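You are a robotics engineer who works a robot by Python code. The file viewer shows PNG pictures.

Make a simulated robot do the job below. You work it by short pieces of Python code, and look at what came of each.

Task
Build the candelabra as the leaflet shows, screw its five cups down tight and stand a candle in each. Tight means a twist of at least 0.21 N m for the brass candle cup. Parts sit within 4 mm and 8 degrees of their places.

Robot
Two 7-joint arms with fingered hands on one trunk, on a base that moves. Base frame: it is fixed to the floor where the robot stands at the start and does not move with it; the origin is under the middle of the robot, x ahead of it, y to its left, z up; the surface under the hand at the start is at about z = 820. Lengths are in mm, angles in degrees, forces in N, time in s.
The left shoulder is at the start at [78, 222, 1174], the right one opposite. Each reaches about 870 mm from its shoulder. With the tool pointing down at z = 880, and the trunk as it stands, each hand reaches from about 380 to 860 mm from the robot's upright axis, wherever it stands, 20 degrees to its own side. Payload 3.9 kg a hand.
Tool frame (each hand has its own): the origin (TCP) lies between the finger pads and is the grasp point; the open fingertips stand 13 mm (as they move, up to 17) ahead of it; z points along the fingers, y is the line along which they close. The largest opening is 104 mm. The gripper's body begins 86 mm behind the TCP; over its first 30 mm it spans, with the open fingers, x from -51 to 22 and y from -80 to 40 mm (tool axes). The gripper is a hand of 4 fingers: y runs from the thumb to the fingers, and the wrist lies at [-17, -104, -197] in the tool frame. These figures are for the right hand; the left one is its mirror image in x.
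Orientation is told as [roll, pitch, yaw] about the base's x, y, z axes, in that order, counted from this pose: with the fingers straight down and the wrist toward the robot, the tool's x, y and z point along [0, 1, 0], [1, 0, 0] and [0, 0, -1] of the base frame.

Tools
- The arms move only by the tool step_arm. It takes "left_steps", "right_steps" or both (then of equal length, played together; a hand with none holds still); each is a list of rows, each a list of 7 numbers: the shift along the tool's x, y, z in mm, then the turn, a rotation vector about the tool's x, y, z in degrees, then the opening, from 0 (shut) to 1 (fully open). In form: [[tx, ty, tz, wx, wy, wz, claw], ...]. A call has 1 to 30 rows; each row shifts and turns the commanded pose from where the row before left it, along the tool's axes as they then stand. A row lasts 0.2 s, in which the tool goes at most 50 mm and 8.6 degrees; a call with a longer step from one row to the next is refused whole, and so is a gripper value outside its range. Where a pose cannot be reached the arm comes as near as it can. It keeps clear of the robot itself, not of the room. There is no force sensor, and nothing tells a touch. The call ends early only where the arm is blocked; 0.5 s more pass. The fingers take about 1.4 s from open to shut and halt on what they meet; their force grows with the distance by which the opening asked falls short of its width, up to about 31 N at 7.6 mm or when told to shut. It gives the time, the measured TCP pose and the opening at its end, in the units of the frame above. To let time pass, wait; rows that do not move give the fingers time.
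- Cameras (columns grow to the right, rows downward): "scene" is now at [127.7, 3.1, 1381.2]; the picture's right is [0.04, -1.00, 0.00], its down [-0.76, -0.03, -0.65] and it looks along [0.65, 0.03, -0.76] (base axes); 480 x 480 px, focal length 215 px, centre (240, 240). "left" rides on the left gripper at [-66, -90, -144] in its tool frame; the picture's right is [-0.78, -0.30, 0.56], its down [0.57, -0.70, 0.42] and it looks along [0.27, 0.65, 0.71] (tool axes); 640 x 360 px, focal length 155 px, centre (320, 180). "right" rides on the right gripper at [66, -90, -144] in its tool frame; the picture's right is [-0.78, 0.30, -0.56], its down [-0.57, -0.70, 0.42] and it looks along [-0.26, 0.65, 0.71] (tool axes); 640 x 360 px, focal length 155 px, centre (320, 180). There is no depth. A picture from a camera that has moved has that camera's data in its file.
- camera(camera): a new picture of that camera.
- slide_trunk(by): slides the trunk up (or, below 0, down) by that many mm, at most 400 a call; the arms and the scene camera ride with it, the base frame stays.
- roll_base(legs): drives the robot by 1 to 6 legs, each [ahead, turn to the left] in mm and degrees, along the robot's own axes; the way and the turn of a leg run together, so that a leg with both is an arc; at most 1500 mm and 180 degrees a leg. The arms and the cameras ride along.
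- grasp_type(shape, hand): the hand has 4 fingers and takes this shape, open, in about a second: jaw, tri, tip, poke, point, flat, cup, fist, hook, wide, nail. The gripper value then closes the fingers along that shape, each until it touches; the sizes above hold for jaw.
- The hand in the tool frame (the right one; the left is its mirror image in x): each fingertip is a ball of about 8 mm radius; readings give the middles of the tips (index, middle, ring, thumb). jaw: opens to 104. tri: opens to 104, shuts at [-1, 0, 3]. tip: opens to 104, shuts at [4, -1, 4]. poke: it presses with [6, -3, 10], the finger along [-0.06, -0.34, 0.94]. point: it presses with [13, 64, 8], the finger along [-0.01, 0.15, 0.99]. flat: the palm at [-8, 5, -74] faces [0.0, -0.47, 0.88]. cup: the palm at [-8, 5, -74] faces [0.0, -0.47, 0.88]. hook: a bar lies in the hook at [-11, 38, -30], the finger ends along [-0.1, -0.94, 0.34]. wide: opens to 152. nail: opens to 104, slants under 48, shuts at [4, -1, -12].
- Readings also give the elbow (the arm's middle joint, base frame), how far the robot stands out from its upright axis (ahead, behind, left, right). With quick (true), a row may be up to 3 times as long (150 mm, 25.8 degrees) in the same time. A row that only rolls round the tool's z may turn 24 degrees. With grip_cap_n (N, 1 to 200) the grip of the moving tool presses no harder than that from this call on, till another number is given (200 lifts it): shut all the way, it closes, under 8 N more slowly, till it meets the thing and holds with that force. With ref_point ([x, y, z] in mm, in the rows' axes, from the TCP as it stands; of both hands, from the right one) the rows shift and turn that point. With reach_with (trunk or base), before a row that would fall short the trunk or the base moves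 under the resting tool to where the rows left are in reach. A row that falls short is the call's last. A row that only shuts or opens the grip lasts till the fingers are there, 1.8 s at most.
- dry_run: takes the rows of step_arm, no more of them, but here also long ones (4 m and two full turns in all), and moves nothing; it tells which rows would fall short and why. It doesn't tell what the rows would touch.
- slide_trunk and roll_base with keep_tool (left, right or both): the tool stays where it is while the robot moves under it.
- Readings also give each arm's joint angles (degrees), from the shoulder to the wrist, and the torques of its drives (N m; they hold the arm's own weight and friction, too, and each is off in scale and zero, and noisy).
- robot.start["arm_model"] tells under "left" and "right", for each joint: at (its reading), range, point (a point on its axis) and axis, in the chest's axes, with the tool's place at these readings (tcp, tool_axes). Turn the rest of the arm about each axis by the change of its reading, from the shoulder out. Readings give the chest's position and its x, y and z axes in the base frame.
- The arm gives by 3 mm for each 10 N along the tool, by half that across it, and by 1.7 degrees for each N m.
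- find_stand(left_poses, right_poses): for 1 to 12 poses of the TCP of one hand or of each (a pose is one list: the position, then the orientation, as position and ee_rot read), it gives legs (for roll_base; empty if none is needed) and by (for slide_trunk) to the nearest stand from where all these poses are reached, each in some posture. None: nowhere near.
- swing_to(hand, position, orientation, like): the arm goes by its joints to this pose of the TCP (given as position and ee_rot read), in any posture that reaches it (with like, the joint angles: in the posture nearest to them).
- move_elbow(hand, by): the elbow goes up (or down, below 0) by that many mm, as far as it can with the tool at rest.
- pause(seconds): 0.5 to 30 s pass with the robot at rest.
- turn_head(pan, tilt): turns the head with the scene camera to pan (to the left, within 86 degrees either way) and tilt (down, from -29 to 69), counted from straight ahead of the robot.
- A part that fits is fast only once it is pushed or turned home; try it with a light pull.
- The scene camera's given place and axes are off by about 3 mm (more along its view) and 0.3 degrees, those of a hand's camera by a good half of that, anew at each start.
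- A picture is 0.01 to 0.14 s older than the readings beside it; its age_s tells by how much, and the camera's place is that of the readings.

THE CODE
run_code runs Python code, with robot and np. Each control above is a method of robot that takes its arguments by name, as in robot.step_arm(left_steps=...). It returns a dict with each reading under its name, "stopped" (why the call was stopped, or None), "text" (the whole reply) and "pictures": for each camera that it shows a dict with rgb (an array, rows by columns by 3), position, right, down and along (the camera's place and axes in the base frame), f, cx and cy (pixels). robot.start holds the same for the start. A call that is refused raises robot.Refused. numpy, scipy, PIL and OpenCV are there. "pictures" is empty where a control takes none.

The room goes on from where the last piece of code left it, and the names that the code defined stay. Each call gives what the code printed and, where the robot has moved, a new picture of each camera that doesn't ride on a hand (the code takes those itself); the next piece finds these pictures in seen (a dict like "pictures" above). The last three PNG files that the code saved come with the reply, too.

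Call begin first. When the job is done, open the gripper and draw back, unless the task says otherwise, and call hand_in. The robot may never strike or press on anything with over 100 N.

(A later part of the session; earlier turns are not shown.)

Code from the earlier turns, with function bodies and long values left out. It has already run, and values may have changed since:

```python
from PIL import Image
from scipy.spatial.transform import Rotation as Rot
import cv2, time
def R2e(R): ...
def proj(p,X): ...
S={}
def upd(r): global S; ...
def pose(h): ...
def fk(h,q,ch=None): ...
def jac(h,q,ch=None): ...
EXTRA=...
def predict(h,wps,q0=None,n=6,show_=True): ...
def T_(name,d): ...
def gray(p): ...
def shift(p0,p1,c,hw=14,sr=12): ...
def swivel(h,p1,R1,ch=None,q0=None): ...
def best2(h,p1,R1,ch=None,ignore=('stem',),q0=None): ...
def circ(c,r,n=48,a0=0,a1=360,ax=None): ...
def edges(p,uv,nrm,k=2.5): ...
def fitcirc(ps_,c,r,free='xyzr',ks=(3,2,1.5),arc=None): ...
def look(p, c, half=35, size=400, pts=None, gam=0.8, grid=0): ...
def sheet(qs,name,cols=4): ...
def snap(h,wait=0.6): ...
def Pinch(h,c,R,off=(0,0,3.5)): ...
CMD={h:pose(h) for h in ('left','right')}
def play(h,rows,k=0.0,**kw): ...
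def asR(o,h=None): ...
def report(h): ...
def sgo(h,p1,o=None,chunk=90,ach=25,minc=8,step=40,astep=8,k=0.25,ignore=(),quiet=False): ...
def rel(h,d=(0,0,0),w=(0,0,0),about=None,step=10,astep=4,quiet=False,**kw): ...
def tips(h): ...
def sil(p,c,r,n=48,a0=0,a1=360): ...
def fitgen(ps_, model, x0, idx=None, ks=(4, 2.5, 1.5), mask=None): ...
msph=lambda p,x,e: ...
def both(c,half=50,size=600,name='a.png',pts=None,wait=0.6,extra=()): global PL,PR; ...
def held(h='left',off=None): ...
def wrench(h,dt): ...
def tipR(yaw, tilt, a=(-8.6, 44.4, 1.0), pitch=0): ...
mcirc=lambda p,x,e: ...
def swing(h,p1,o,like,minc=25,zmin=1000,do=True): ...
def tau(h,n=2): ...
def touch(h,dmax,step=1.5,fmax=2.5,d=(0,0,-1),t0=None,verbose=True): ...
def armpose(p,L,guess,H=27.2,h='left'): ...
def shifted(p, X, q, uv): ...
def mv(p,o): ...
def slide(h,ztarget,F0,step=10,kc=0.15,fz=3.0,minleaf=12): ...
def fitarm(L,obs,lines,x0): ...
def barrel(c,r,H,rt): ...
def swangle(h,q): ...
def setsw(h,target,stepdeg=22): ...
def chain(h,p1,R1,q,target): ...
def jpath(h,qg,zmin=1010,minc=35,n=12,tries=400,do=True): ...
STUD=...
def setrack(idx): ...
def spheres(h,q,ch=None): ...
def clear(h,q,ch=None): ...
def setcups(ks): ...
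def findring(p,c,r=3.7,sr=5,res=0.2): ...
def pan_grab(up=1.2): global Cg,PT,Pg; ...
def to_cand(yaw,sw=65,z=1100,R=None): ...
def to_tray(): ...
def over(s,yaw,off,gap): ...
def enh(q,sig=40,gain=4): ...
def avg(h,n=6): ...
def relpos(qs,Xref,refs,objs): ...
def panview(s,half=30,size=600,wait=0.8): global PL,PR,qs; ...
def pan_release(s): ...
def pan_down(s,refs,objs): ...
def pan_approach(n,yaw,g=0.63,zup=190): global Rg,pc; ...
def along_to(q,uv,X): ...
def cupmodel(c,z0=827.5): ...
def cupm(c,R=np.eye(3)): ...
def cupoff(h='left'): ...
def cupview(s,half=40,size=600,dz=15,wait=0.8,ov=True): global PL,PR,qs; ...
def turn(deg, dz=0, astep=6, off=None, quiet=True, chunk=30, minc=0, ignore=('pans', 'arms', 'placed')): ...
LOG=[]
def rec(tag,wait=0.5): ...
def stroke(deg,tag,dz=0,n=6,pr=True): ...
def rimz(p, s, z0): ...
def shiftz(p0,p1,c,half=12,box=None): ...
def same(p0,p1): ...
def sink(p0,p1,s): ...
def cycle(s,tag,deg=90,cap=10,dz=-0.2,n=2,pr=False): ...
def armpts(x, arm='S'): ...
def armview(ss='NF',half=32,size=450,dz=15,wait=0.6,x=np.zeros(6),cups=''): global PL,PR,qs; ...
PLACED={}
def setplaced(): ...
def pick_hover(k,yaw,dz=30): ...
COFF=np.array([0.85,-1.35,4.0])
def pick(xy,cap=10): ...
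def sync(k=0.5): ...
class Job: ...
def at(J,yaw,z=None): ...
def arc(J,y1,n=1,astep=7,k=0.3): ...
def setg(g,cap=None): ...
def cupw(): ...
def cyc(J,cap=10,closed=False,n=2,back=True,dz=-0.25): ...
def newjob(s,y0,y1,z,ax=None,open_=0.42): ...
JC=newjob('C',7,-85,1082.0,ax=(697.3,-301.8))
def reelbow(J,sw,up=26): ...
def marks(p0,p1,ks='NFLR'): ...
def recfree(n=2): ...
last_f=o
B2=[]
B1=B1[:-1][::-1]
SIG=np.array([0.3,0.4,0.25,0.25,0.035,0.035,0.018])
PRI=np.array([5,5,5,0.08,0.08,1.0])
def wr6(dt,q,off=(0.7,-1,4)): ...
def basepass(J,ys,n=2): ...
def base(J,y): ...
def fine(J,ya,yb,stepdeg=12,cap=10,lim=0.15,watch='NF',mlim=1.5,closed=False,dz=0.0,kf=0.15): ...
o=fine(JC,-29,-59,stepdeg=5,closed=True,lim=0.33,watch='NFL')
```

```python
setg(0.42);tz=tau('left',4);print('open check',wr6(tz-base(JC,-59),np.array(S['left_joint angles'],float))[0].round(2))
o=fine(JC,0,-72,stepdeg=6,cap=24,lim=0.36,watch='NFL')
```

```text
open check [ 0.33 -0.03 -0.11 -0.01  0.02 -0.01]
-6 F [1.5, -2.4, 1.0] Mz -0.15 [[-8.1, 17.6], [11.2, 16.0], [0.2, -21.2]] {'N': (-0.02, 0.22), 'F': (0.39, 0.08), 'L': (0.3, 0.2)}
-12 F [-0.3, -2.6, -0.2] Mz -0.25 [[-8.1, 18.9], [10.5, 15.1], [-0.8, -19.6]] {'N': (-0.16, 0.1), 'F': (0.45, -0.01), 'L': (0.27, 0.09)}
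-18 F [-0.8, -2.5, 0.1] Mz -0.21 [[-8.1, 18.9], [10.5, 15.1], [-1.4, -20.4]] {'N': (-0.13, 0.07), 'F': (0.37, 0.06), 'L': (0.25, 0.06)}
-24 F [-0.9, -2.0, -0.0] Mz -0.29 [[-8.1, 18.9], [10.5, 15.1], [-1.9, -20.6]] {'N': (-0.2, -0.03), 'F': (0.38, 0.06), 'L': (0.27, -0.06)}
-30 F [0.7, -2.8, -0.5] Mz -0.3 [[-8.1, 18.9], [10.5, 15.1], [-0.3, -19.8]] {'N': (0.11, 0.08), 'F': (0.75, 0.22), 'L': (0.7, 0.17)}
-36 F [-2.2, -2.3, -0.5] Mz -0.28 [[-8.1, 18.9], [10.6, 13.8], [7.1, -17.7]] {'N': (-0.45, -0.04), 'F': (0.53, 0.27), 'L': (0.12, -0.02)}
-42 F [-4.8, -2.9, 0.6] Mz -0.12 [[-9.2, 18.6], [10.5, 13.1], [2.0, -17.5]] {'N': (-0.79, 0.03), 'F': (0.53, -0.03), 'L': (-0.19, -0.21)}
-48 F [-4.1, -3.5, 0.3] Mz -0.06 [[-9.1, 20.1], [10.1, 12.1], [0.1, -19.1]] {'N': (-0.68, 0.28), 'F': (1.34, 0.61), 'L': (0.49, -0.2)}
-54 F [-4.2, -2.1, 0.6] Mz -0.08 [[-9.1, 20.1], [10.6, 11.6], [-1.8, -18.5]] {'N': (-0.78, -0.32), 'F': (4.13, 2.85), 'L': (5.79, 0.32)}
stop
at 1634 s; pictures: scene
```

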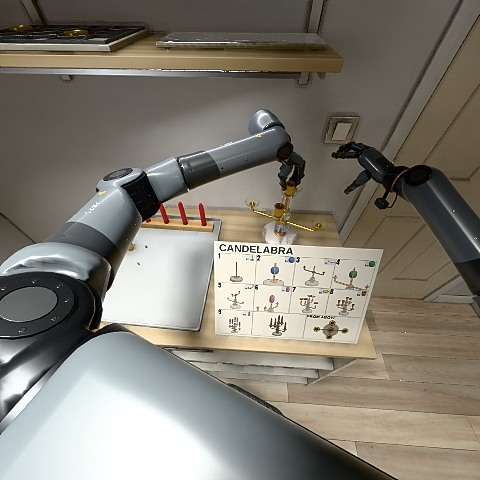

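```python
pa=avg('right',4)
setg(0.45);upd(robot.pause(seconds=1.0));pb=avg('right',6);print(marks(JC.pics[0],pb), JC.axc)
sheet([look(same(JC.pics[0],p),np.array([690,-298,960.]),150,650,gam=0.7) for p in (JC.pics[0],pa,pb)],'b.png',3)
armview('NFLR',cups='N',half=38)
```

```text
{'N': (0.58, -1.1), 'F': (5.95, 5.18), 'L': (7.66, 0.84), 'R': (-1.86, 1.04)} [ 699.56 -298.34]
at 1637 s; pictures: scene, b.png, a.png
```

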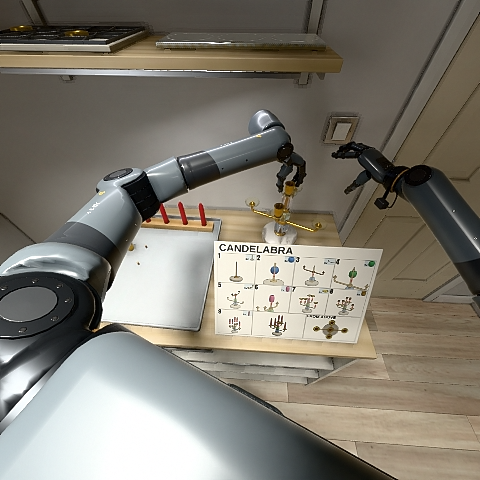

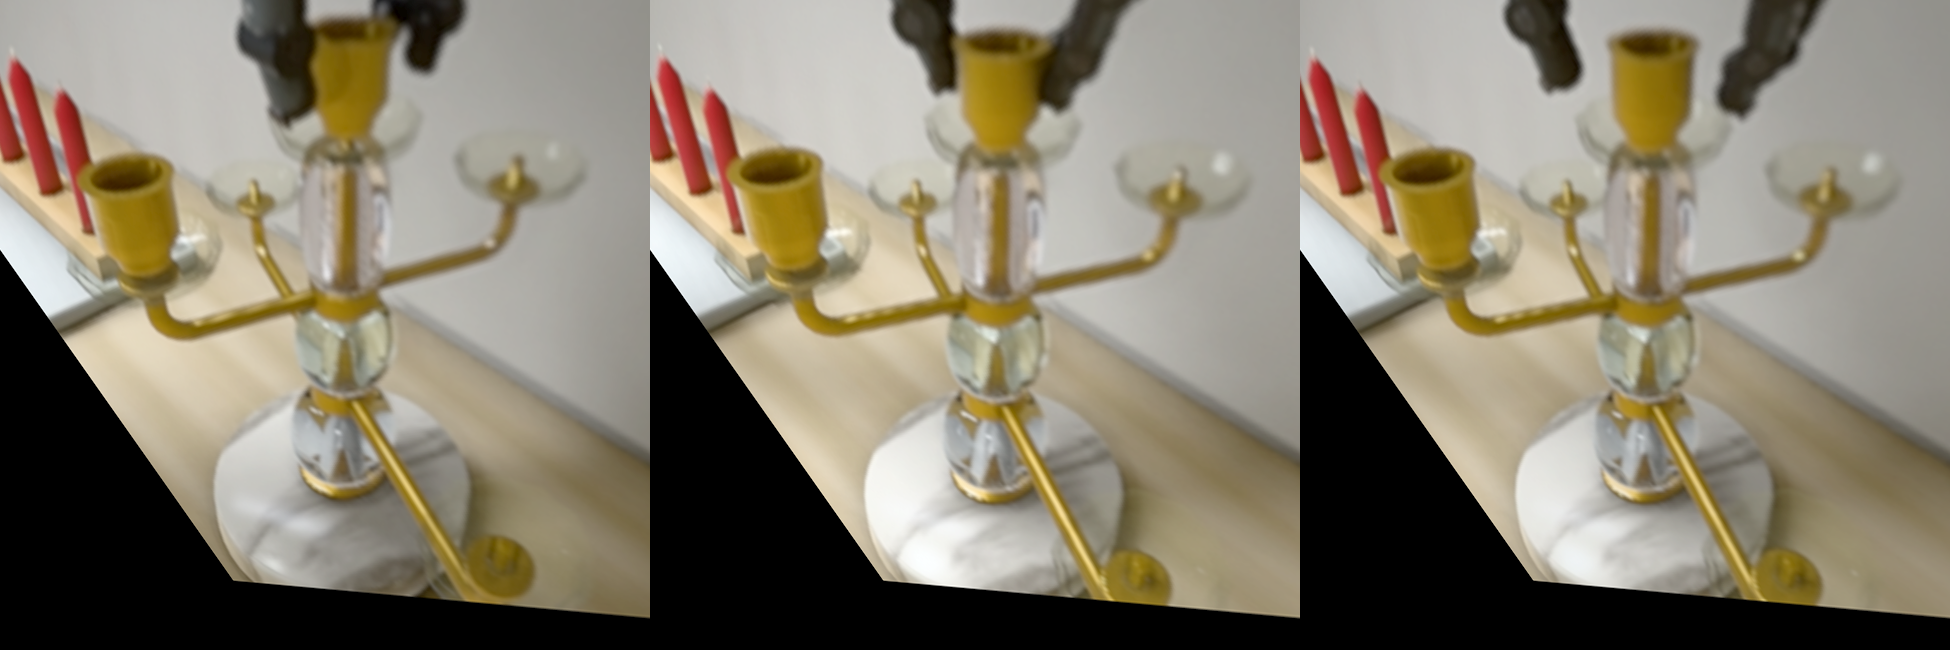

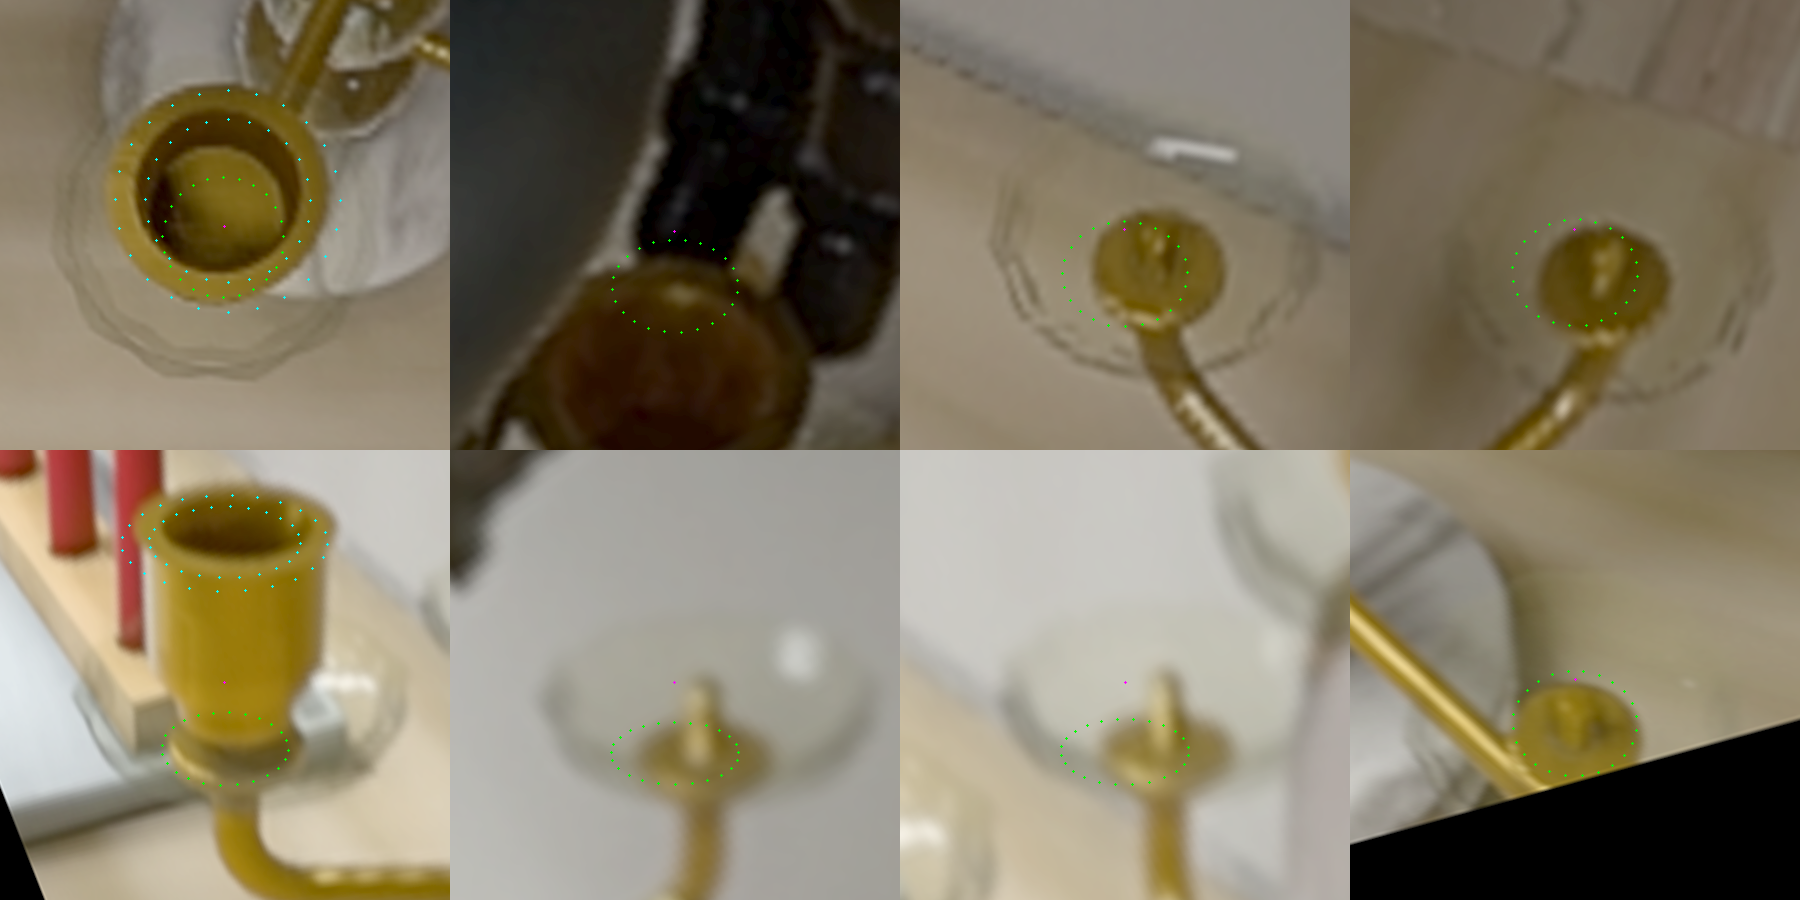

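```python
def footmove(p0,p1,z=848,c=(696.4,-301.6)):
    g=np.arange(-70,70.01,0.5);X,Y=np.meshgrid(g,g)
    def O(p):
        uv=proj(p0,np.stack([c[0]+X,c[1]+Y,z+0*X],-1))-0.5
        return cv2.remap(np.asarray(p['rgb']).astype(np.float32).mean(2),uv[...,0].astype(np.float32),uv[...,1].astype(np.float32),cv2.INTER_CUBIC)
    a,b=O(p0),O(p1);return a,b
a,b=footmove(JC.pics[0],pb)
Image.fromarray(np.clip(np.hstack([a,b,128+3*(b-a)]),0,255).astype(np.uint8)).resize((281*6,281*2),Image.BICUBIC).save('b.png')
for s,dz,hf in (('C',-30,14),('C',-95,18)): print(s,dz,shiftz(JC.pics[0],same(JC.pics[0],pb),STUD[s]+[1,-0.5,dz],hf))
pl=avg('left',4);x=fitgen([pl],mcirc,[698,-302,1087,16.5],[0,1],ks=(2,1.5,1));print(x,held(off=COFF))
sheet([look(pl,x[:3],35,500,cupm(x[:3]),gam=0.6),look(pb,x[:3]-[0,0,15],35,500,cupm(x[:3]),gam=0.7)],'a.png',2)
```

```text
C -30 (1.28, 4.85, 0.948)
C -95 (1.85, 2.75, 0.924)
[ 696.72 -303.93 1087.     16.5 ] [ 699.31 -299.31 1074.1 ]
at 1637 s; pictures: b.png, a.png
```

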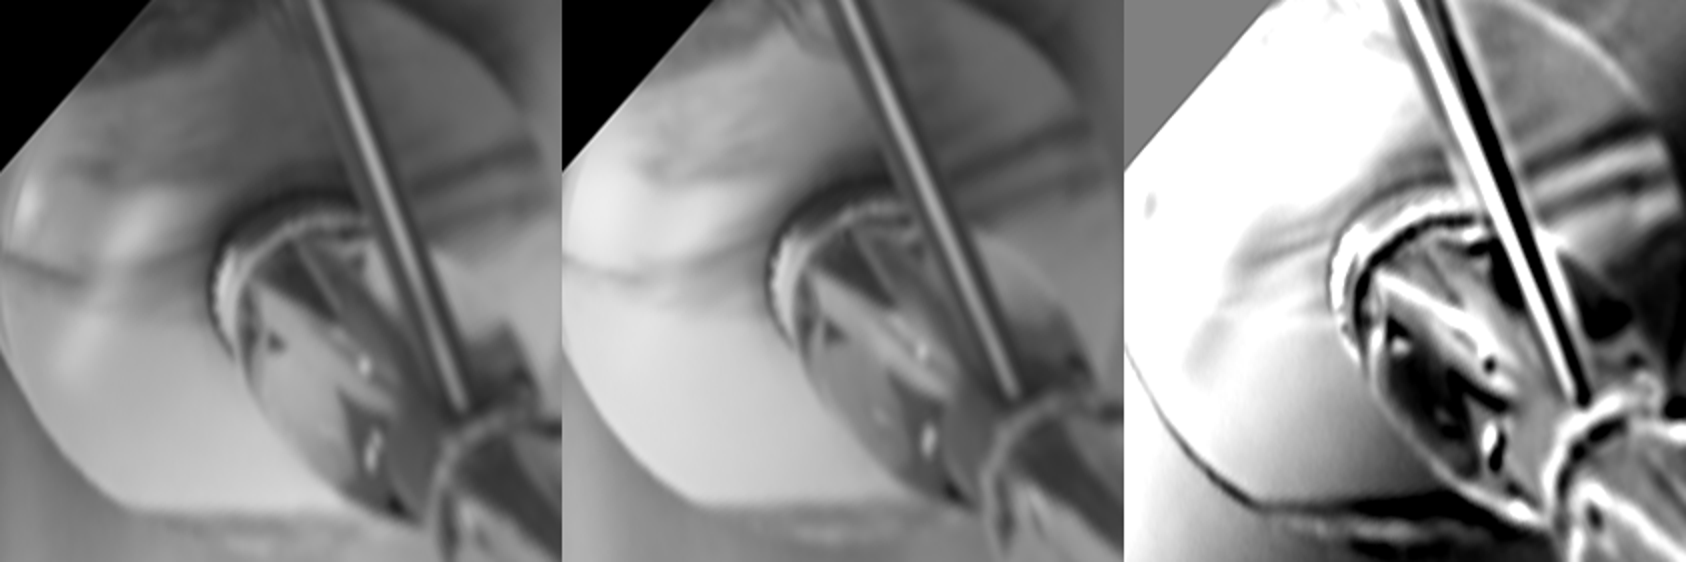

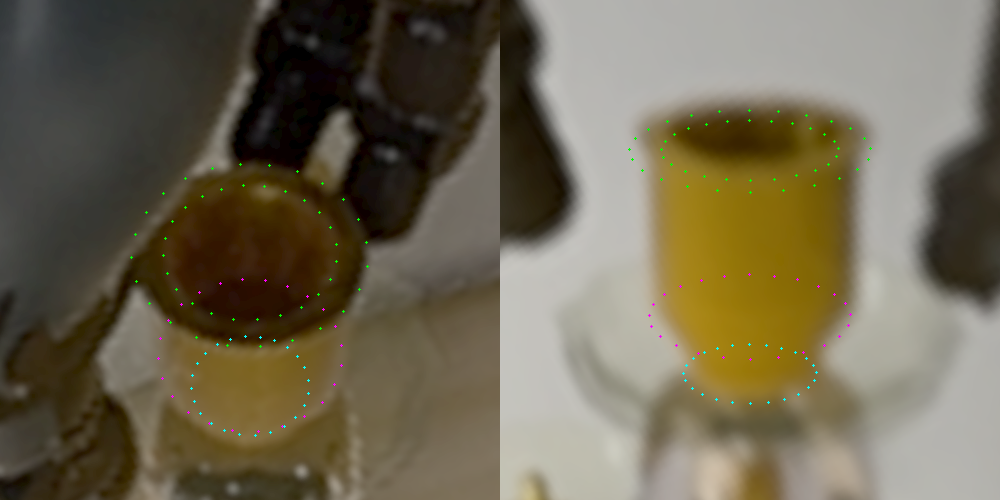

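```python
STUD0={k:v.copy() for k,v in STUD.items()}
JC.ax=np.array([696.6,-304.0]);JC.z=1081.5
arc(JC,-40,2,k=0.4);arc(JC,-40,1,k=0.4)
def slidetest(cap,n=7,step=0.8):
    t0=tau('left',3);setg(0.0,cap);t=tau('left',3);q=np.array(S['left_joint angles'],float);print('closed',wr6(t-t0,q)[0].round(2).tolist(),cupw(),S['left_fingertips'])
    for i in range(n):
        rel('left',(0,0,-step),quiet=True);t=tau('left',2);W=wr6(t-t0,q)[0];print(CMD['left'][0][2].round(1),pose('left')[0][2],W.round(2).tolist(),np.array(S['left_fingertips'])[[0,1,3]].tolist())
        if W[2]<-22: break
    setg(0.42)
slidetest(10,n=9)
```

```text
closed [-0.35, 0.88, 0.08, -0.0, -0.0, -0.02] (array([ 696.87, -304.09]), array([ 1.69, -1.56]), np.float64(20.364953501386942)) [[-7.9, 16.4, 4.4], [10.7, 16.7, 4.1], [29.6, -5.1, -64.2], [-0.6, -21.8, 3.3]]
1080.4 1081.1 [-1.53, 1.65, -0.71, 0.0, -0.01, -0.05] [[-8.9, 17.9, 4.4], [10.7, 16.7, 4.1], [-0.6, -21.8, 3.3]]
1079.6 1080.8 [-0.2, 0.77, -2.48, 0.0, 0.0, -0.04] [[-8.7, 16.7, 4.0], [10.7, 16.7, 4.1], [-0.6, -21.8, 3.3]]
1078.8 1080.6 [-0.19, 0.38, -4.35, 0.0, -0.02, -0.05] [[-8.7, 16.7, 4.0], [10.7, 16.7, 4.1], [-0.6, -21.8, 3.3]]
1078.0 1080.6 [-0.0, 0.34, -4.34, -0.0, -0.01, -0.04] [[-8.7, 16.7, 4.0], [10.7, 16.7, 4.1], [-0.6, -21.8, 3.3]]
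1077.2 1081.1 [-0.35, 1.04, -5.67, 0.02, -0.03, -0.01] [[-8.7, 16.7, 4.0], [10.7, 16.7, 4.1], [-0.6, -21.8, 3.3]]
1076.4 1080.9 [-1.31, 0.27, -7.14, 0.02, -0.05, -0.03] [[-8.7, 16.7, 4.0], [10.7, 16.7, 4.1], [-0.6, -21.8, 3.3]]
1075.6 1080.9 [-0.53, 0.75, -7.24, 0.01, -0.04, -0.01] [[-8.7, 16.7, 4.0], [10.7, 16.7, 4.1], [-0.6, -21.8, 3.3]]
1074.8 1080.6 [0.15, -0.05, -8.44, 0.02, -0.04, -0.02] [[-8.7, 16.7, 4.0], [10.7, 16.7, 4.1], [-0.6, -21.8, 3.3]]
1074.0 1080.6 [-0.08, 0.62, -8.74, 0.02, -0.03, -0.02] [[-8.7, 16.7, 4.0], [10.7, 16.7, 4.1], [-0.6, -21.8, 3.3]]
at 1658 s; pictures: scene
```

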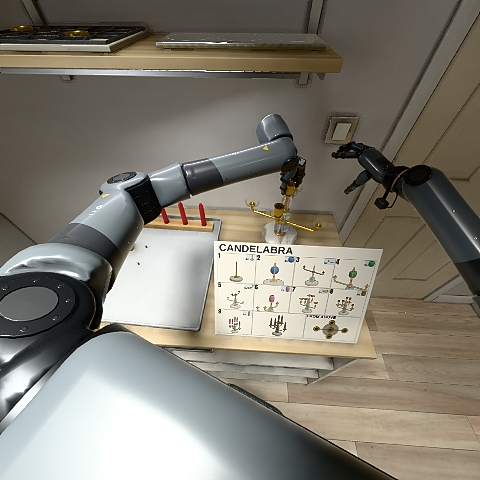

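```python
upd(robot.pause(seconds=0.5));print(pose('left')[0]);CMD['left']=pose('left')
JC.z=1080.0
basepass(JC,[-64,-52,-40,-28,-16,-4],n=3)
o=fine(JC,-12,-42,stepdeg=3,cap=10,lim=0.36,watch='FL',kf=0.0,mlim=1.0)
```

```text
[ 697.  -304.9 1074.1]
-15 F [-1.9, 0.0, 1.6] Mz -0.14 [[-7.3, 16.3], [10.3, 17.0], [0.4, -21.7]] {'F': (-0.14, 0.02), 'L': (-0.18, -0.15)}
-18 F [0.7, 0.9, 1.8] Mz -0.07 [[-7.3, 16.3], [10.3, 17.0], [-0.2, -23.4]] {'F': (-0.23, -0.02), 'L': (-0.12, -0.23)}
-21 F [-1.0, 2.2, 1.9] Mz -0.04 [[-7.3, 16.3], [10.3, 17.0], [-0.9, -21.8]] {'F': (-0.5, -0.3), 'L': (-0.35, -0.26)}
-24 F [0.1, 1.6, -0.4] Mz -0.04 [[-7.3, 16.3], [11.2, 16.2], [0.7, -22.7]] {'F': (-0.18, 0.07), 'L': (-0.03, -0.07)}
-27 F [0.4, -0.2, 1.6] Mz -0.05 [[-7.3, 16.3], [11.2, 16.2], [-0.1, -22.0]] {'F': (0.05, 0.04), 'L': (0.14, 0.15)}
-30 F [-1.0, -0.4, -0.3] Mz -0.06 [[-7.3, 16.3], [11.2, 16.2], [-0.1, -22.0]] {'F': (0.11, 0.14), 'L': (0.06, -0.01)}
-33 F [-0.9, -0.5, 0.9] Mz -0.06 [[-7.3, 16.3], [11.2, 16.2], [-0.1, -21.3]] {'F': (0.04, -0.01), 'L': (0.02, -0.01)}
-36 F [0.6, -0.4, 1.7] Mz -0.11 [[-7.3, 16.3], [11.2, 16.2], [-0.1, -21.3]] {'F': (0.15, 0.12), 'L': (0.28, 0.16)}
-39 F [0.4, -0.2, -0.0] Mz -0.15 [[-7.3, 16.3], [11.2, 16.2], [-1.6, -21.9]] {'F': (0.31, 0.33), 'L': (0.47, 0.25)}
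-42 F [-1.6, -0.5, -1.4] Mz -0.21 [[-7.3, 16.3], [11.2, 16.2], [0.0, -22.5]] {'F': (0.21, 0.27), 'L': (0.31, 0.01)}
at 1691 s; pictures: scene
```

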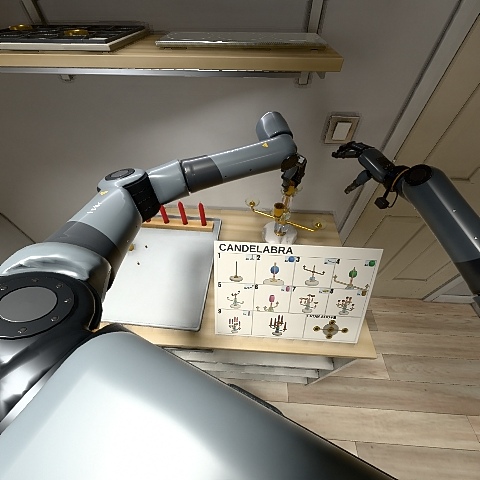

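```python
def Wnow(J,y=None):
    y=R2e(CMD['left'][1])[2] if y is None else y
    return wr6(np.array(S['left_joint torques'])-base(J,y),np.array(S['left_joint angles'],float))[0]
for i in range(4):
    upd(robot.pause(seconds=0.5));print(S['time'],Wnow(JC).round(2).tolist(),S['left_joint torques'][4:])
p0=avg('right',2)
for y in (-45,-48,-51,-54,-57):
    arc(JC,y,astep=4,k=0);L=[Wnow(JC)];T7=[S['left_joint torques'][6]];ts=[S['time']]
    for i in range(3): upd(robot.pause(seconds=0.5));L.append(Wnow(JC));T7.append(S['left_joint torques'][6])
    m=marks(p0,avg('right',2),'FL')
    print(y,S['left_ee_rot'],'Mz',[float(w[5].round(2)) for w in L],'t7',T7,'F',np.mean(L,0)[:5].round(2).tolist(),np.array(S['left_fingertips'])[[0,1,3],:2].tolist(),m)
    if np.mean(L,0)[5]<-0.36 or abs(m['L'][0])>1: break
```

```text
1691.2 [-1.59, -0.82, -1.63, 0.01, 0.0, -0.19] [-0.47, 0.57, -0.11]
1691.7 [-2.16, -0.34, -1.08, 0.02, -0.03, -0.22] [-0.5, 0.51, -0.16]
1692.2 [-2.16, -0.29, -0.83, -0.0, 0.0, -0.25] [-0.48, 0.54, -0.16]
1692.7 [-1.98, -0.42, -1.07, 0.02, -0.02, -0.18] [-0.52, 0.52, -0.12]
-45 [-0.1, -0.1, -44.8] Mz [-0.17, -0.1, -0.09, -0.1] t7 [-0.01, 0.07, 0.09, 0.12] F [-3.39, -2.36, 0.43, -0.01, 0.01] [[-7.3, 16.3], [11.0, 15.7], [1.5, -22.7]] {'F': (0.28, -0.19), 'L': (-0.26, -0.04)}
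-48 [-0.1, 0.1, -47.8] Mz [-0.1, -0.02, -0.02, 0.02] t7 [0.12, 0.15, 0.17, 0.18] F [-3.42, -3.58, 0.46, 0.02, -0.02] [[-8.1, 18.1], [11.3, 15.8], [0.3, -21.7]] {'F': (0.17, -0.01), 'L': (-0.14, 0.08)}
-51 [-0.1, 0.1, -50.6] Mz [-0.11, 0.02, -0.01, -0.02] t7 [0.12, 0.19, 0.17, 0.17] F [-3.69, -3.15, 1.58, 0.03, -0.01] [[-8.1, 18.1], [11.7, 15.2], [-1.0, -21.6]] {'F': (0.24, -0.23), 'L': (-0.29, -0.03)}
-54 [0.0, 0.1, -53.8] Mz [-0.11, -0.05, -0.05, -0.05] t7 [0.1, 0.11, 0.1, 0.1] F [-3.02, -2.3, 1.27, 0.03, 0.01] [[-8.1, 18.1], [11.0, 15.7], [-0.3, -22.0]] {'F': (0.02, -0.17), 'L': (-0.28, -0.04)}
-57 [-0.1, 0.1, -56.8] Mz [-0.1, -0.04, -0.0, 0.04] t7 [0.07, 0.09, 0.1, 0.12] F [-1.94, -1.38, 1.37, 0.01, 0.01] [[-7.8, 16.4], [11.0, 15.7], [-0.3, -22.0]] {'F': (-0.01, -0.21), 'L': (-0.24, -0.02)}
at 1703 s; pictures: scene
```

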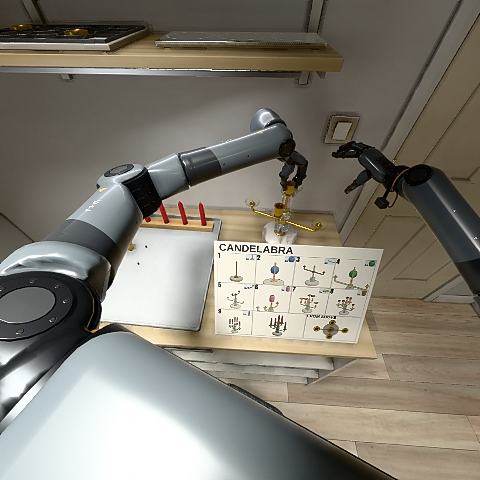

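```python
setg(0.42)
def tighten(J,ya,n=12,stepdeg=2,cap=18,lim=0.36,press=0.0,watch='FL',mlim=1.2,closed=False,drop=0.12):
    if not closed:
        arc(J,ya,2,astep=8,k=0.4);arc(J,ya,1,k=0.5);setg(0.0,cap)
    z0=J.z;J.z-=press;arc(J,ya,1,k=0);t=tau('left',2);W=wr6(t-base(J,ya),np.array(S['left_joint angles'],float))[0];print('start',W.round(2).tolist(),cupw()[0].round(1),cupw()[1].round(1))
    p0=avg('right',3);best=0;out=[]
    for i in range(1,n+1):
        y=ya-i*stepdeg;arc(J,y,astep=stepdeg/2+0.01,k=0);W0=Wnow(J);t=tau('left',2);W=wr6(t-base(J,y),np.array(S['left_joint angles'],float))[0];m=marks(p0,avg('right',2),watch)
        Ft=CMD['left'][1].T@W[:3];out.append(W[5])
        print(y,'Ftool',Ft.round(1).tolist(),'Mz',W0[5].round(2),W[5].round(2),np.array(S['left_fingertips'])[[0,1,3],:2].tolist(),m)
        best=min(best,W[5])
        if W[5]<-lim: print('reached');break
        if W[5]>best+drop: print('slip?');break
        if max([np.abs(v).max() for v in m.values() if v is not None]+[0])>mlim: print('moved');break
    J.z=z0;J.ylast=y;return out
JC.z=1080.5
o=tighten(JC,-10,n=12,press=3.0)
```

```text
start [0.14, 1.06, -3.27, 0.03, -0.01, -0.06] [ 696.3 -303. ] [ 2.  -0.8]
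-12 Ftool [1.4, 1.6, 3.7] Mz -0.14 -0.11 [[-7.6, 16.7], [11.0, 16.4], [-0.2, -20.7]] {'F': (0.26, 0.09), 'L': (0.26, 0.13)}
-14 Ftool [1.3, 0.1, 4.0] Mz -0.2 -0.18 [[-7.6, 16.7], [11.0, 16.4], [-0.8, -21.6]] {'F': (0.08, 0.13), 'L': (0.18, -0.04)}
-16 Ftool [0.9, -0.1, 3.7] Mz -0.2 -0.19 [[-7.6, 16.7], [11.0, 16.4], [-0.6, -21.8]] {'F': (0.25, 0.12), 'L': (0.29, 0.01)}
-18 Ftool [-0.6, 0.5, 3.6] Mz -0.21 -0.15 [[-7.6, 16.7], [10.2, 15.0], [3.4, -21.3]] {'F': (0.75, 0.43), 'L': (0.53, 0.27)}
-20 Ftool [-1.2, -1.2, 3.1] Mz -0.1 -0.09 [[-8.1, 18.9], [10.2, 15.0], [0.4, -21.1]] {'F': (0.36, 0.2), 'L': (0.17, 0.05)}
-22 Ftool [-2.7, -1.1, 3.3] Mz -0.11 -0.08 [[-8.1, 18.9], [10.2, 15.0], [-0.1, -21.3]] {'F': (0.79, 0.48), 'L': (0.31, 0.15)}
-24 Ftool [-2.4, -0.5, 3.6] Mz -0.1 -0.08 [[-8.1, 18.9], [10.2, 15.0], [-0.6, -20.8]] {'F': (0.74, 0.49), 'L': (0.3, 0.14)}
-26 Ftool [-2.8, -1.0, 3.5] Mz -0.18 -0.13 [[-8.1, 18.9], [10.2, 15.0], [-0.6, -20.8]] {'F': (0.81, 0.51), 'L': (0.32, 0.18)}
-28 Ftool [-2.4, -0.8, 3.8] Mz -0.2 -0.12 [[-8.1, 18.9], [10.2, 15.0], [-0.6, -20.8]] {'F': (0.66, 0.46), 'L': (0.19, 0.09)}
-30 Ftool [-1.0, 0.2, 4.9] Mz -0.2 -0.11 [[-8.1, 18.9], [10.2, 15.0], [-0.6, -20.8]] {'F': (0.76, 0.53), 'L': (0.48, 0.27)}
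-32 Ftool [-0.6, -0.1, 3.3] Mz -0.24 -0.14 [[-8.1, 18.9], [10.2, 15.0], [-0.6, -20.8]] {'F': (0.57, 0.49), 'L': (0.35, 0.12)}
-34 Ftool [-0.6, 0.9, 3.4] Mz -0.21 -0.14 [[-8.1, 18.9], [10.8, 15.3], [0.0, -20.9]] {'F': (0.7, 0.49), 'L': (0.4, 0.13)}
at 1730 s; pictures: scene
```

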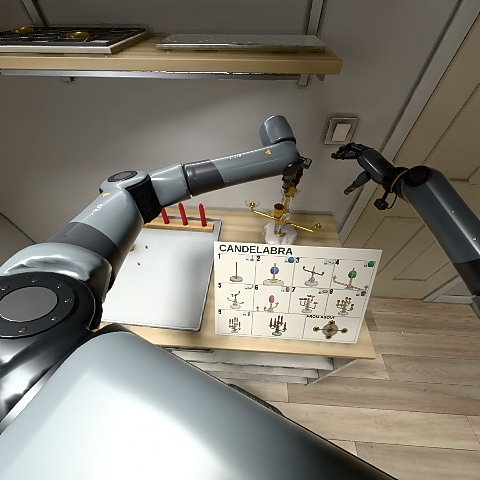

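```python
setg(0.42)
JC.z=1082.0;JC.ax=np.array([696.4,-303.6]);JC.off=np.array([1.2,-1.0])
o=tighten(JC,-8,n=12,stepdeg=2.5,cap=29,press=3.0,lim=0.35,drop=0.09)
```

```text
start [0.66, -0.78, -3.57, 0.03, -0.06, -0.01] [ 695.7 -303.9] [ 0.2 -0.1]
-10.5 Ftool [-0.6, 0.5, 3.6] Mz -0.15 -0.16 [[-7.7, 18.0], [10.8, 16.6], [-0.1, -19.9]] {'F': (-0.01, 0.34), 'L': (0.11, 0.04)}
-13.0 Ftool [-1.6, 1.3, 3.7] Mz -0.1 -0.21 [[-7.7, 18.0], [10.8, 16.6], [-0.1, -19.9]] {'F': (0.44, 0.41), 'L': (0.45, 0.24)}
-15.5 Ftool [-2.5, 0.0, 3.5] Mz -0.16 -0.18 [[-7.7, 18.0], [10.5, 13.5], [3.2, -20.2]] {'F': (0.4, 0.32), 'L': (0.19, 0.07)}
-18.0 Ftool [-3.5, 0.1, 2.2] Mz -0.09 -0.06 [[-7.7, 18.0], [10.5, 13.5], [1.4, -20.5]] {'F': (0.45, 0.38), 'L': (0.24, 0.09)}
slip?
at 1744 s; pictures: scene
```

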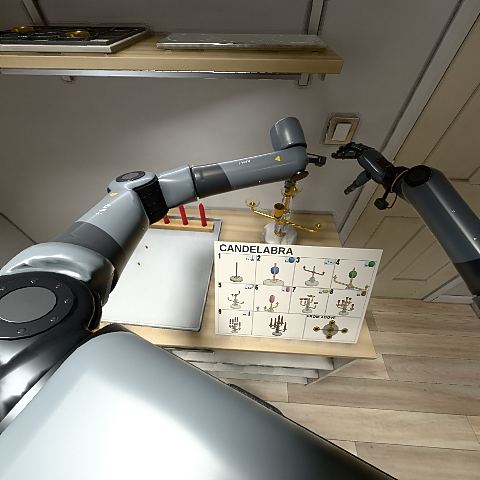

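```python
setg(0.45)
D=[(d['W'][5],R2e(d['R'])[2]-d['yaw']) for d in LOG if 'W' in d];D=np.array(D);print(len(D),np.polyfit(D[:,0],D[:,1],1),np.corrcoef(D.T)[0,1])
for lo,hi in ((-0.08,0.1),(-0.18,-0.08),(-0.4,-0.18)):
    m=(D[:,0]>lo)&(D[:,0]<=hi);print(lo,hi,m.sum(),D[m].mean(0).round(3).tolist(),D[m,1].std().round(2))
p,R=at(JC,-40,1108);arc(JC,-40,1);sgo('left',p,R,step=10,minc=0,ignore=('pans','arms','placed','stem'))
setsw('left',62)
upd(robot.pause(seconds=0.6));V1=[avg('left',4)];VR=avg('right',6)
# predicted move of the whole candelabra
def movecand(dxy,ang):
    Q=Rot.from_euler('z',ang,degrees=True).as_matrix()
    for k in STUD: STUD[k]=Q@(STUD0[k]-STUD0['C'])+STUD0['C']+[*dxy,0]
movecand((-0.3,-2.5),-2.7);print(STUD)
armview('NFLR',cups='N',half=38)
```

```text
35 [-1.84  0.01] -0.7025412426467371
-0.08 0.1 12 [-0.05, 0.15] 0.16
-0.18 -0.08 11 [-0.13, 0.164] 0.14
-0.4 -0.18 12 [-0.241, 0.492] 0.15
left cmd [ 696.45 -304.9  1107.75] [  0.1    0.05 -40.05] cmd-meas [-0.15 -0.8   0.75] [-0.33  0.08  0.15] w 47.5 q [ 66.  47. -55.  85.  60. -64.  32.] {'shelf': (19, 3), 'stem': (37, 6), 'pans': (37, 6)}
swivel 59.9 [ 60.  41. -44.  84.  52. -71.  27.]
{'L': array([ 749.3 , -185.82,  952.5 ]), 'R': array([ 643.54, -422.25,  953.56]), 'F': array([ 769.67, -339.53, 1012.54]), 'N': array([ 622.19, -268.94, 1013.23]), 'C': array([ 696.1, -304.1, 1048.5])}
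at 1750 s; pictures: scene, a.png
```

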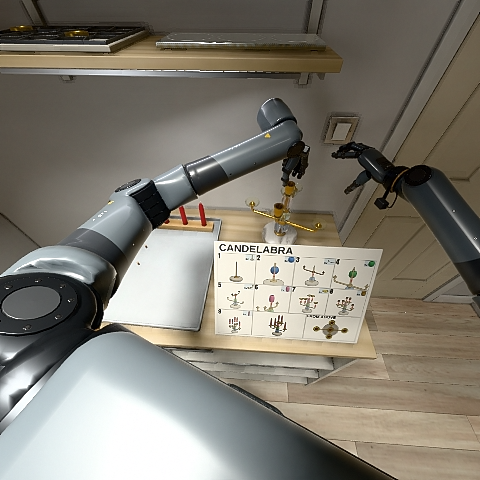

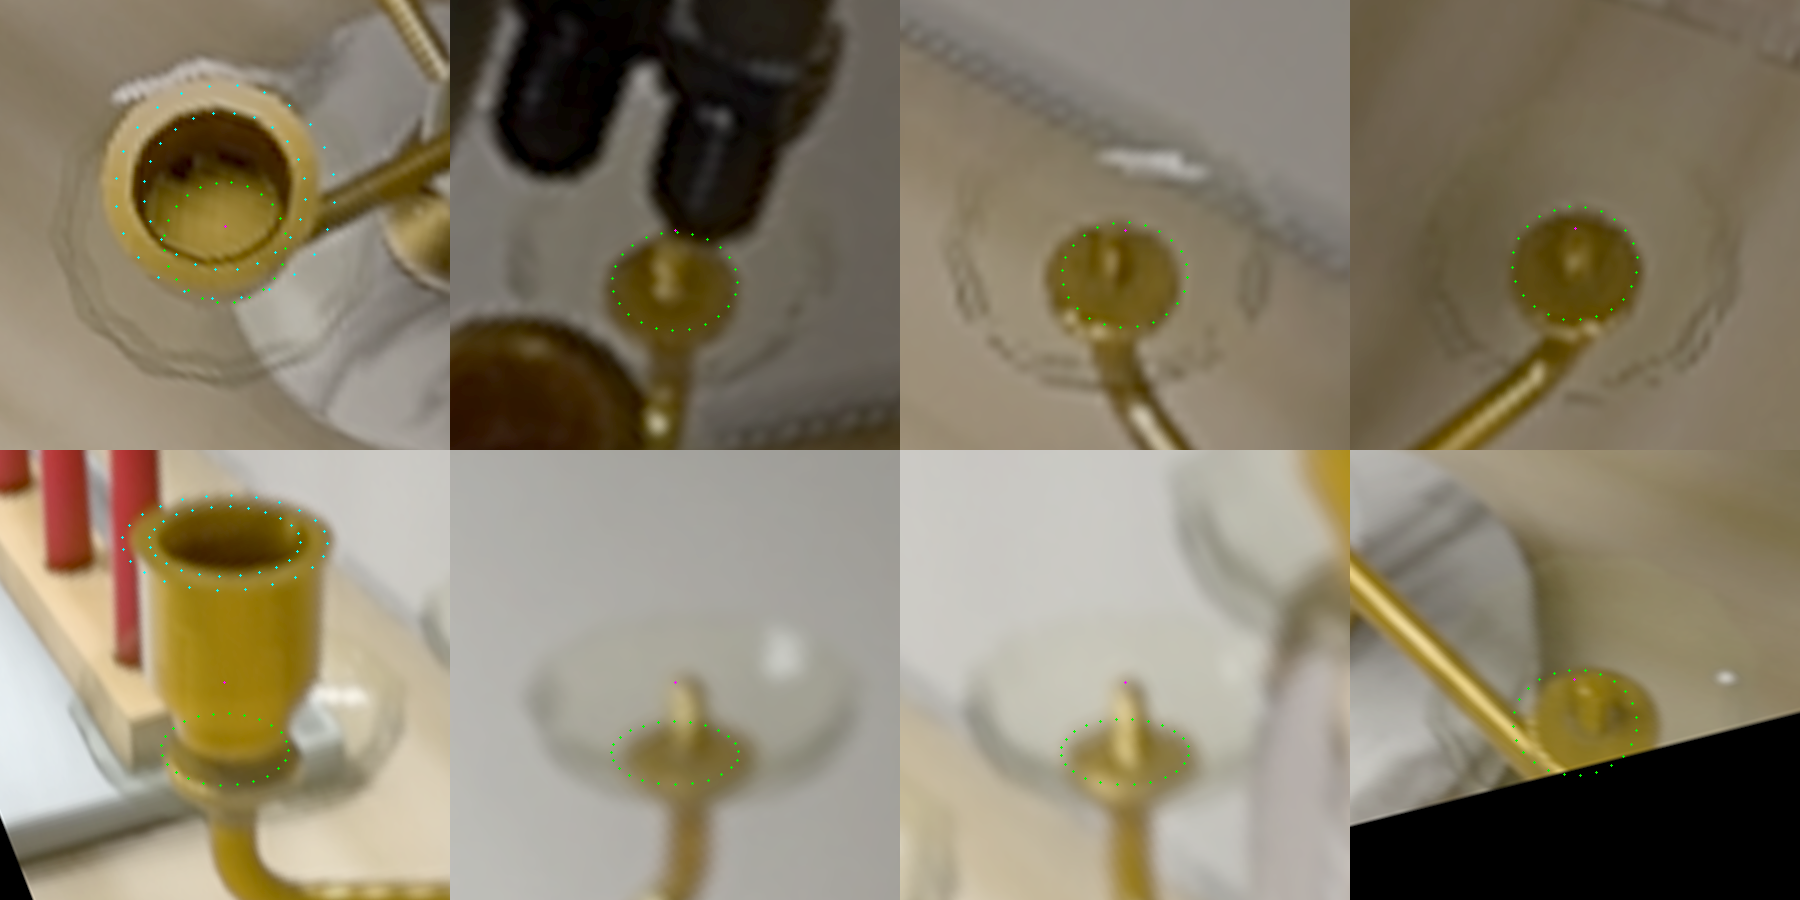

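```python
def setcand():
    P=[]
    for s,c in STUD.items():
        ring=circ(c+[0,0,8],24,8);P.append((c+[0,0,4],c+[0,0,5],6));P+=[(ring[i],ring[(i+1)%8],4.5) for i in range(8)]
    EXTRA['pans']=P;c=STUD['C']
    EXTRA['stem']=[((c[0],c[1],850),(c[0],c[1],1035),20),((c[0],c[1],1045),(c[0],c[1],1062),5)]
    EXTRA['arms']=[(STUD[s]-[0,0,34],STUD[s]-[0,0,10],12) for s in 'LRFN']+[(STUD['L']-[0,0,34],STUD['R']-[0,0,34],5),(STUD['F']-[0,0,34],STUD['N']-[0,0,34],5)]
    EXTRA['placed']=[]
    for s,h in PLACED.items():
        ring=circ(STUD[s]+[0,0,h-2],14.5,8);EXTRA['placed']+=[(ring[i],ring[(i+1)%8],2.5) for i in range(8)]+[(STUD[s]+[0,0,15],STUD[s]+[0,0,h-14],14.3)]
PLACED={'C':40};setcand()
IGN=('pans','arms','placed','stem')
JN=newjob('N',5,-82,1046.0,ax=(622.3,-268.2),open_=0.41);JN.off=np.array([1.0,-1.0])
setg(0.41)
predict('left',[at(JN,5,1100)]+[at(JN,y) for y in (5,-10,-25,-40,-60,-82)])
```

```text
[ 623.38 -269.11 1100.  ] True [  53.   40.  -47.  103.   30. -100.   80.] {'shelf': (20, 3), 'stem': (25, 6), 'pans': (28, 6), 'placed': (1, 6)}
   [ 623.38 -269.11 1046.  ] True [ 49.  39. -50. 101.  26. -95.  82.] {'leaf': (44, 1), 'shelf': (53, 3), 'stem': (23, 6), 'arms': (28, 6), 'pans': (9, 6), 'placed': (13, 6)}
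   [ 623.11 -269.36 1046.  ] True [ 47.  44. -50. 104.  30. -85.  69.] {'leaf': (46, 1), 'stem': (22, 6), 'arms': (28, 6), 'pans': (8, 6), 'placed': (11, 6)}
   [ 622.78 -269.53 1046.  ] True [ 46.  48. -48. 106.  37. -75.  55.] {'leaf': (56, 1), 'stem': (22, 6), 'arms': (28, 6), 'pans': (8, 6), 'placed': (11, 6)}
   [ 622.42 -269.61 1046.  ] True [ 46.  51. -47. 105.  46. -67.  39.] {'stem': (22, 6), 'arms': (28, 6), 'pans': (8, 6), 'placed': (11, 6)}
   [ 621.93 -269.57 1046.  ] True [ 48.  53. -46. 102.  63. -61.  13.] {'stem': (22, 6), 'arms': (28, 6), 'pans': (8, 6), 'placed': (12, 6)}
   [ 621.45 -269.33 1046.  ] True [ 51.  52. -44.  94.  83. -64. -19.] {'stem': (24, 6), 'arms': (28, 6), 'pans': (8, 6), 'placed': (19, 6)}
at 1751 s; pictures: scene
```

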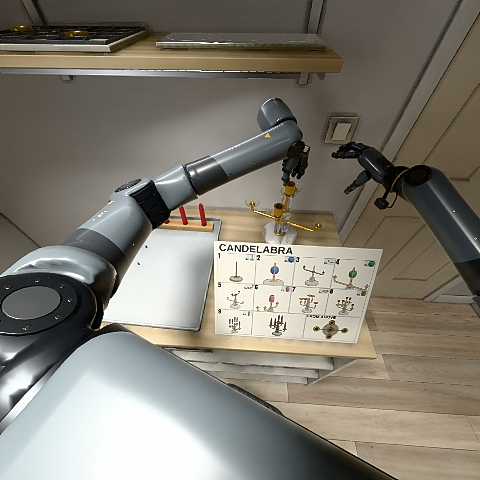

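```python
def goto_job(J,yaw,zt=1108,hover=24):
    p,R=at(J,yaw,zt);sgo('left',p,R,step=20,minc=3,quiet=True)
    p,R=at(J,yaw,J.z+hover);sgo('left',p,R,step=15,minc=3,k=0.4)
    upd(robot.pause(seconds=0.6));pl=avg('left',4);pr=avg('right',4);zr=J.z+8.5
    x=fitgen([pl],mcirc,[*J.ax,zr,16.5],[0,1],ks=(2,1.5,1));print(x,held(off=[*J.off,4]))
    sheet([look(pl,x[:3],45,550,cupm(x[:3]),gam=0.6),look(pr,x[:3],45,550,cupm(x[:3]),gam=0.7)],'a.png',2);return x
x=goto_job(JN,-60)
```

```text
left cmd [ 621.36 -269.62 1069.88] [ -0.08  -0.04 -59.92] cmd-meas [0.86 0.08 0.18] [ 0.11 -0.07 -0.12] w 42.0 q [ 46.  50. -39. 102.  62. -67.  11.] {'stem': (32, 6), 'pans': (17, 6), 'placed': (20, 6)}
[ 621.07 -267.25 1054.5    16.5 ] [ 620.95 -268.15 1066.19]
at 1754 s; pictures: scene, a.png
```

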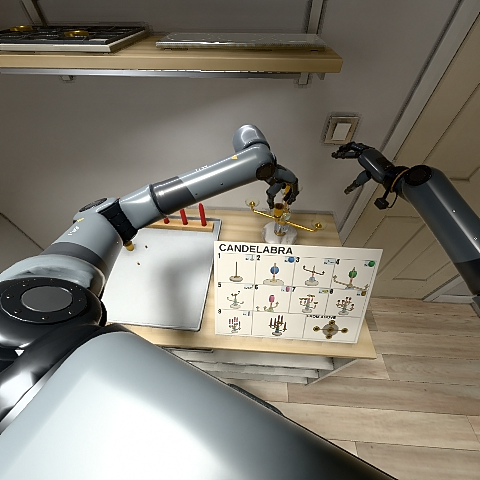

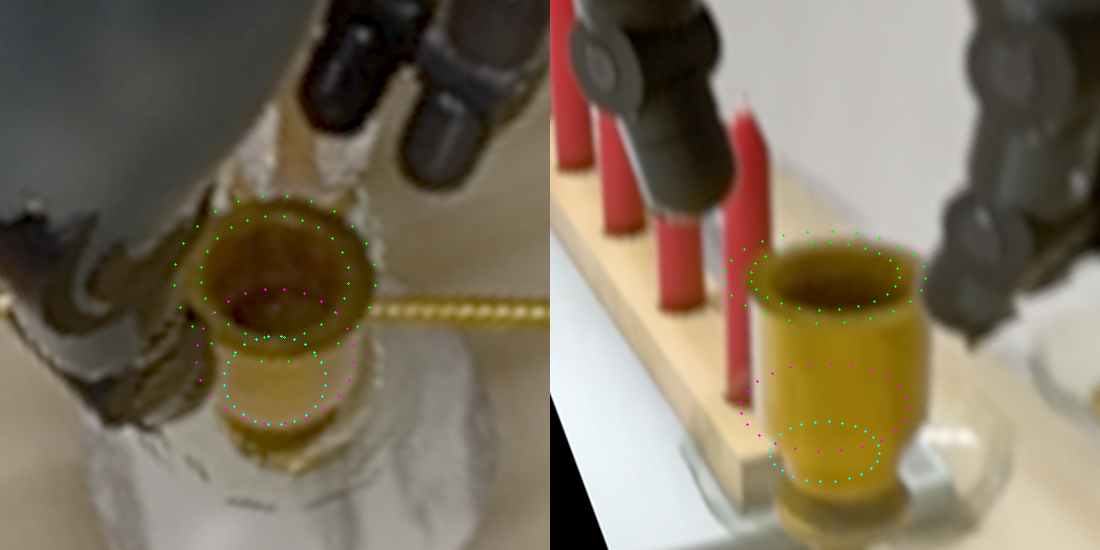

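```python
def down_job(J,yaw):
    for z in (J.z+12,J.z):
        p,R=at(J,yaw,z);sgo('left',p,R,step=8,minc=0,k=0.5,quiet=True,ignore=IGN)
def cyc(J,cap=10,closed=False,n=2,dz=-0.24,watch='NFLR'):
    if not closed: setg(0.0,cap)
    o=[rec(J.s,0)];e=[cupw()];J.z+=dz;Ws=[]
    for i in range(1,n+1):
        y=J.y0+(J.y1-J.y0)*i/n;arc(J,y,k=0.2);d=rec(J.s,0);o.append(d);e.append(cupw());W0=Wnow(J,y);upd(robot.pause(seconds=0.5));W=Wnow(J,y);Ws.append((W0,W))
    J.n+=1;J.log.append(o);J.est.append(e)
    setg(J.open);arc(J,J.y0,2,astep=8.4,k=0.4);upd(robot.pause(seconds=0.5));J.pics.append(avg('right',5))
    try: sk=J.meas(J)
    except Exception as ex: sk='no fit'
    print(J.s,J.n,'Mz',[(float(a[5].round(2)),float(b[5].round(2))) for a,b in Ws],'F',[b[:3].round(1).tolist() for a,b in Ws],'ax',np.mean([x[0] for x in e],0).round(1),'off',[x[1].round(1).tolist() for x in (e[0],e[-1])],'sw',round(swangle('left',o[-1]['q'])),sk)
    return np.array([[a[5],b[5]] for a,b in Ws])
JN.ax=np.array([622.0,-268.5]);JN.z=1045.5
down_job(JN,-60);basepass(JN,[-82,-64,-47,-30,-12,5],n=2);JN.pics.append(avg('right',5))
for i in range(3): m=cyc(JN)
sheet([look(same(JN.pics[0],p),np.array([690,-298,1010.]),110,700,gam=0.7) for p in (JN.pics[0],JN.pics[-1])],'a.png',2)
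```

```text
N 1 Mz [(-0.08, 0.09), (-0.05, -0.03)] F [[0.4, -0.3, 2.6], [-1.1, -0.2, 1.8]] ax [ 622.5 -268.6] off [[0.6, -0.9], [0.2, -0.8]] sw 65 {'cup': (0.06, 0.35), 'base': (0.05, 0.14), 'foot': (0.07, 0.07)}
N 2 Mz [(0.08, 0.09), (-0.09, 0.01)] F [[-2.2, 0.5, -0.6], [-2.8, -0.1, -1.3]] ax [ 622.7 -267.6] off [[1.7, -0.9], [0.9, -1.0]] sw 66 {'cup': (0.08, 0.78), 'base': (-0.11, 0.27), 'foot': (0.02, 0.02)}
N 3 Mz [(-0.08, 0.09), (-0.09, -0.02)] F [[-0.6, -1.2, 1.5], [-1.6, 0.4, 1.7]] ax [ 621.9 -268.2] off [[-0.5, -1.6], [0.3, -1.2]] sw 67 {'cup': (0.14, 1.38), 'base': (-0.01, 0.77), 'foot': (0.1, 0.16)}
at 1802 s; pictures: scene, a.png
```

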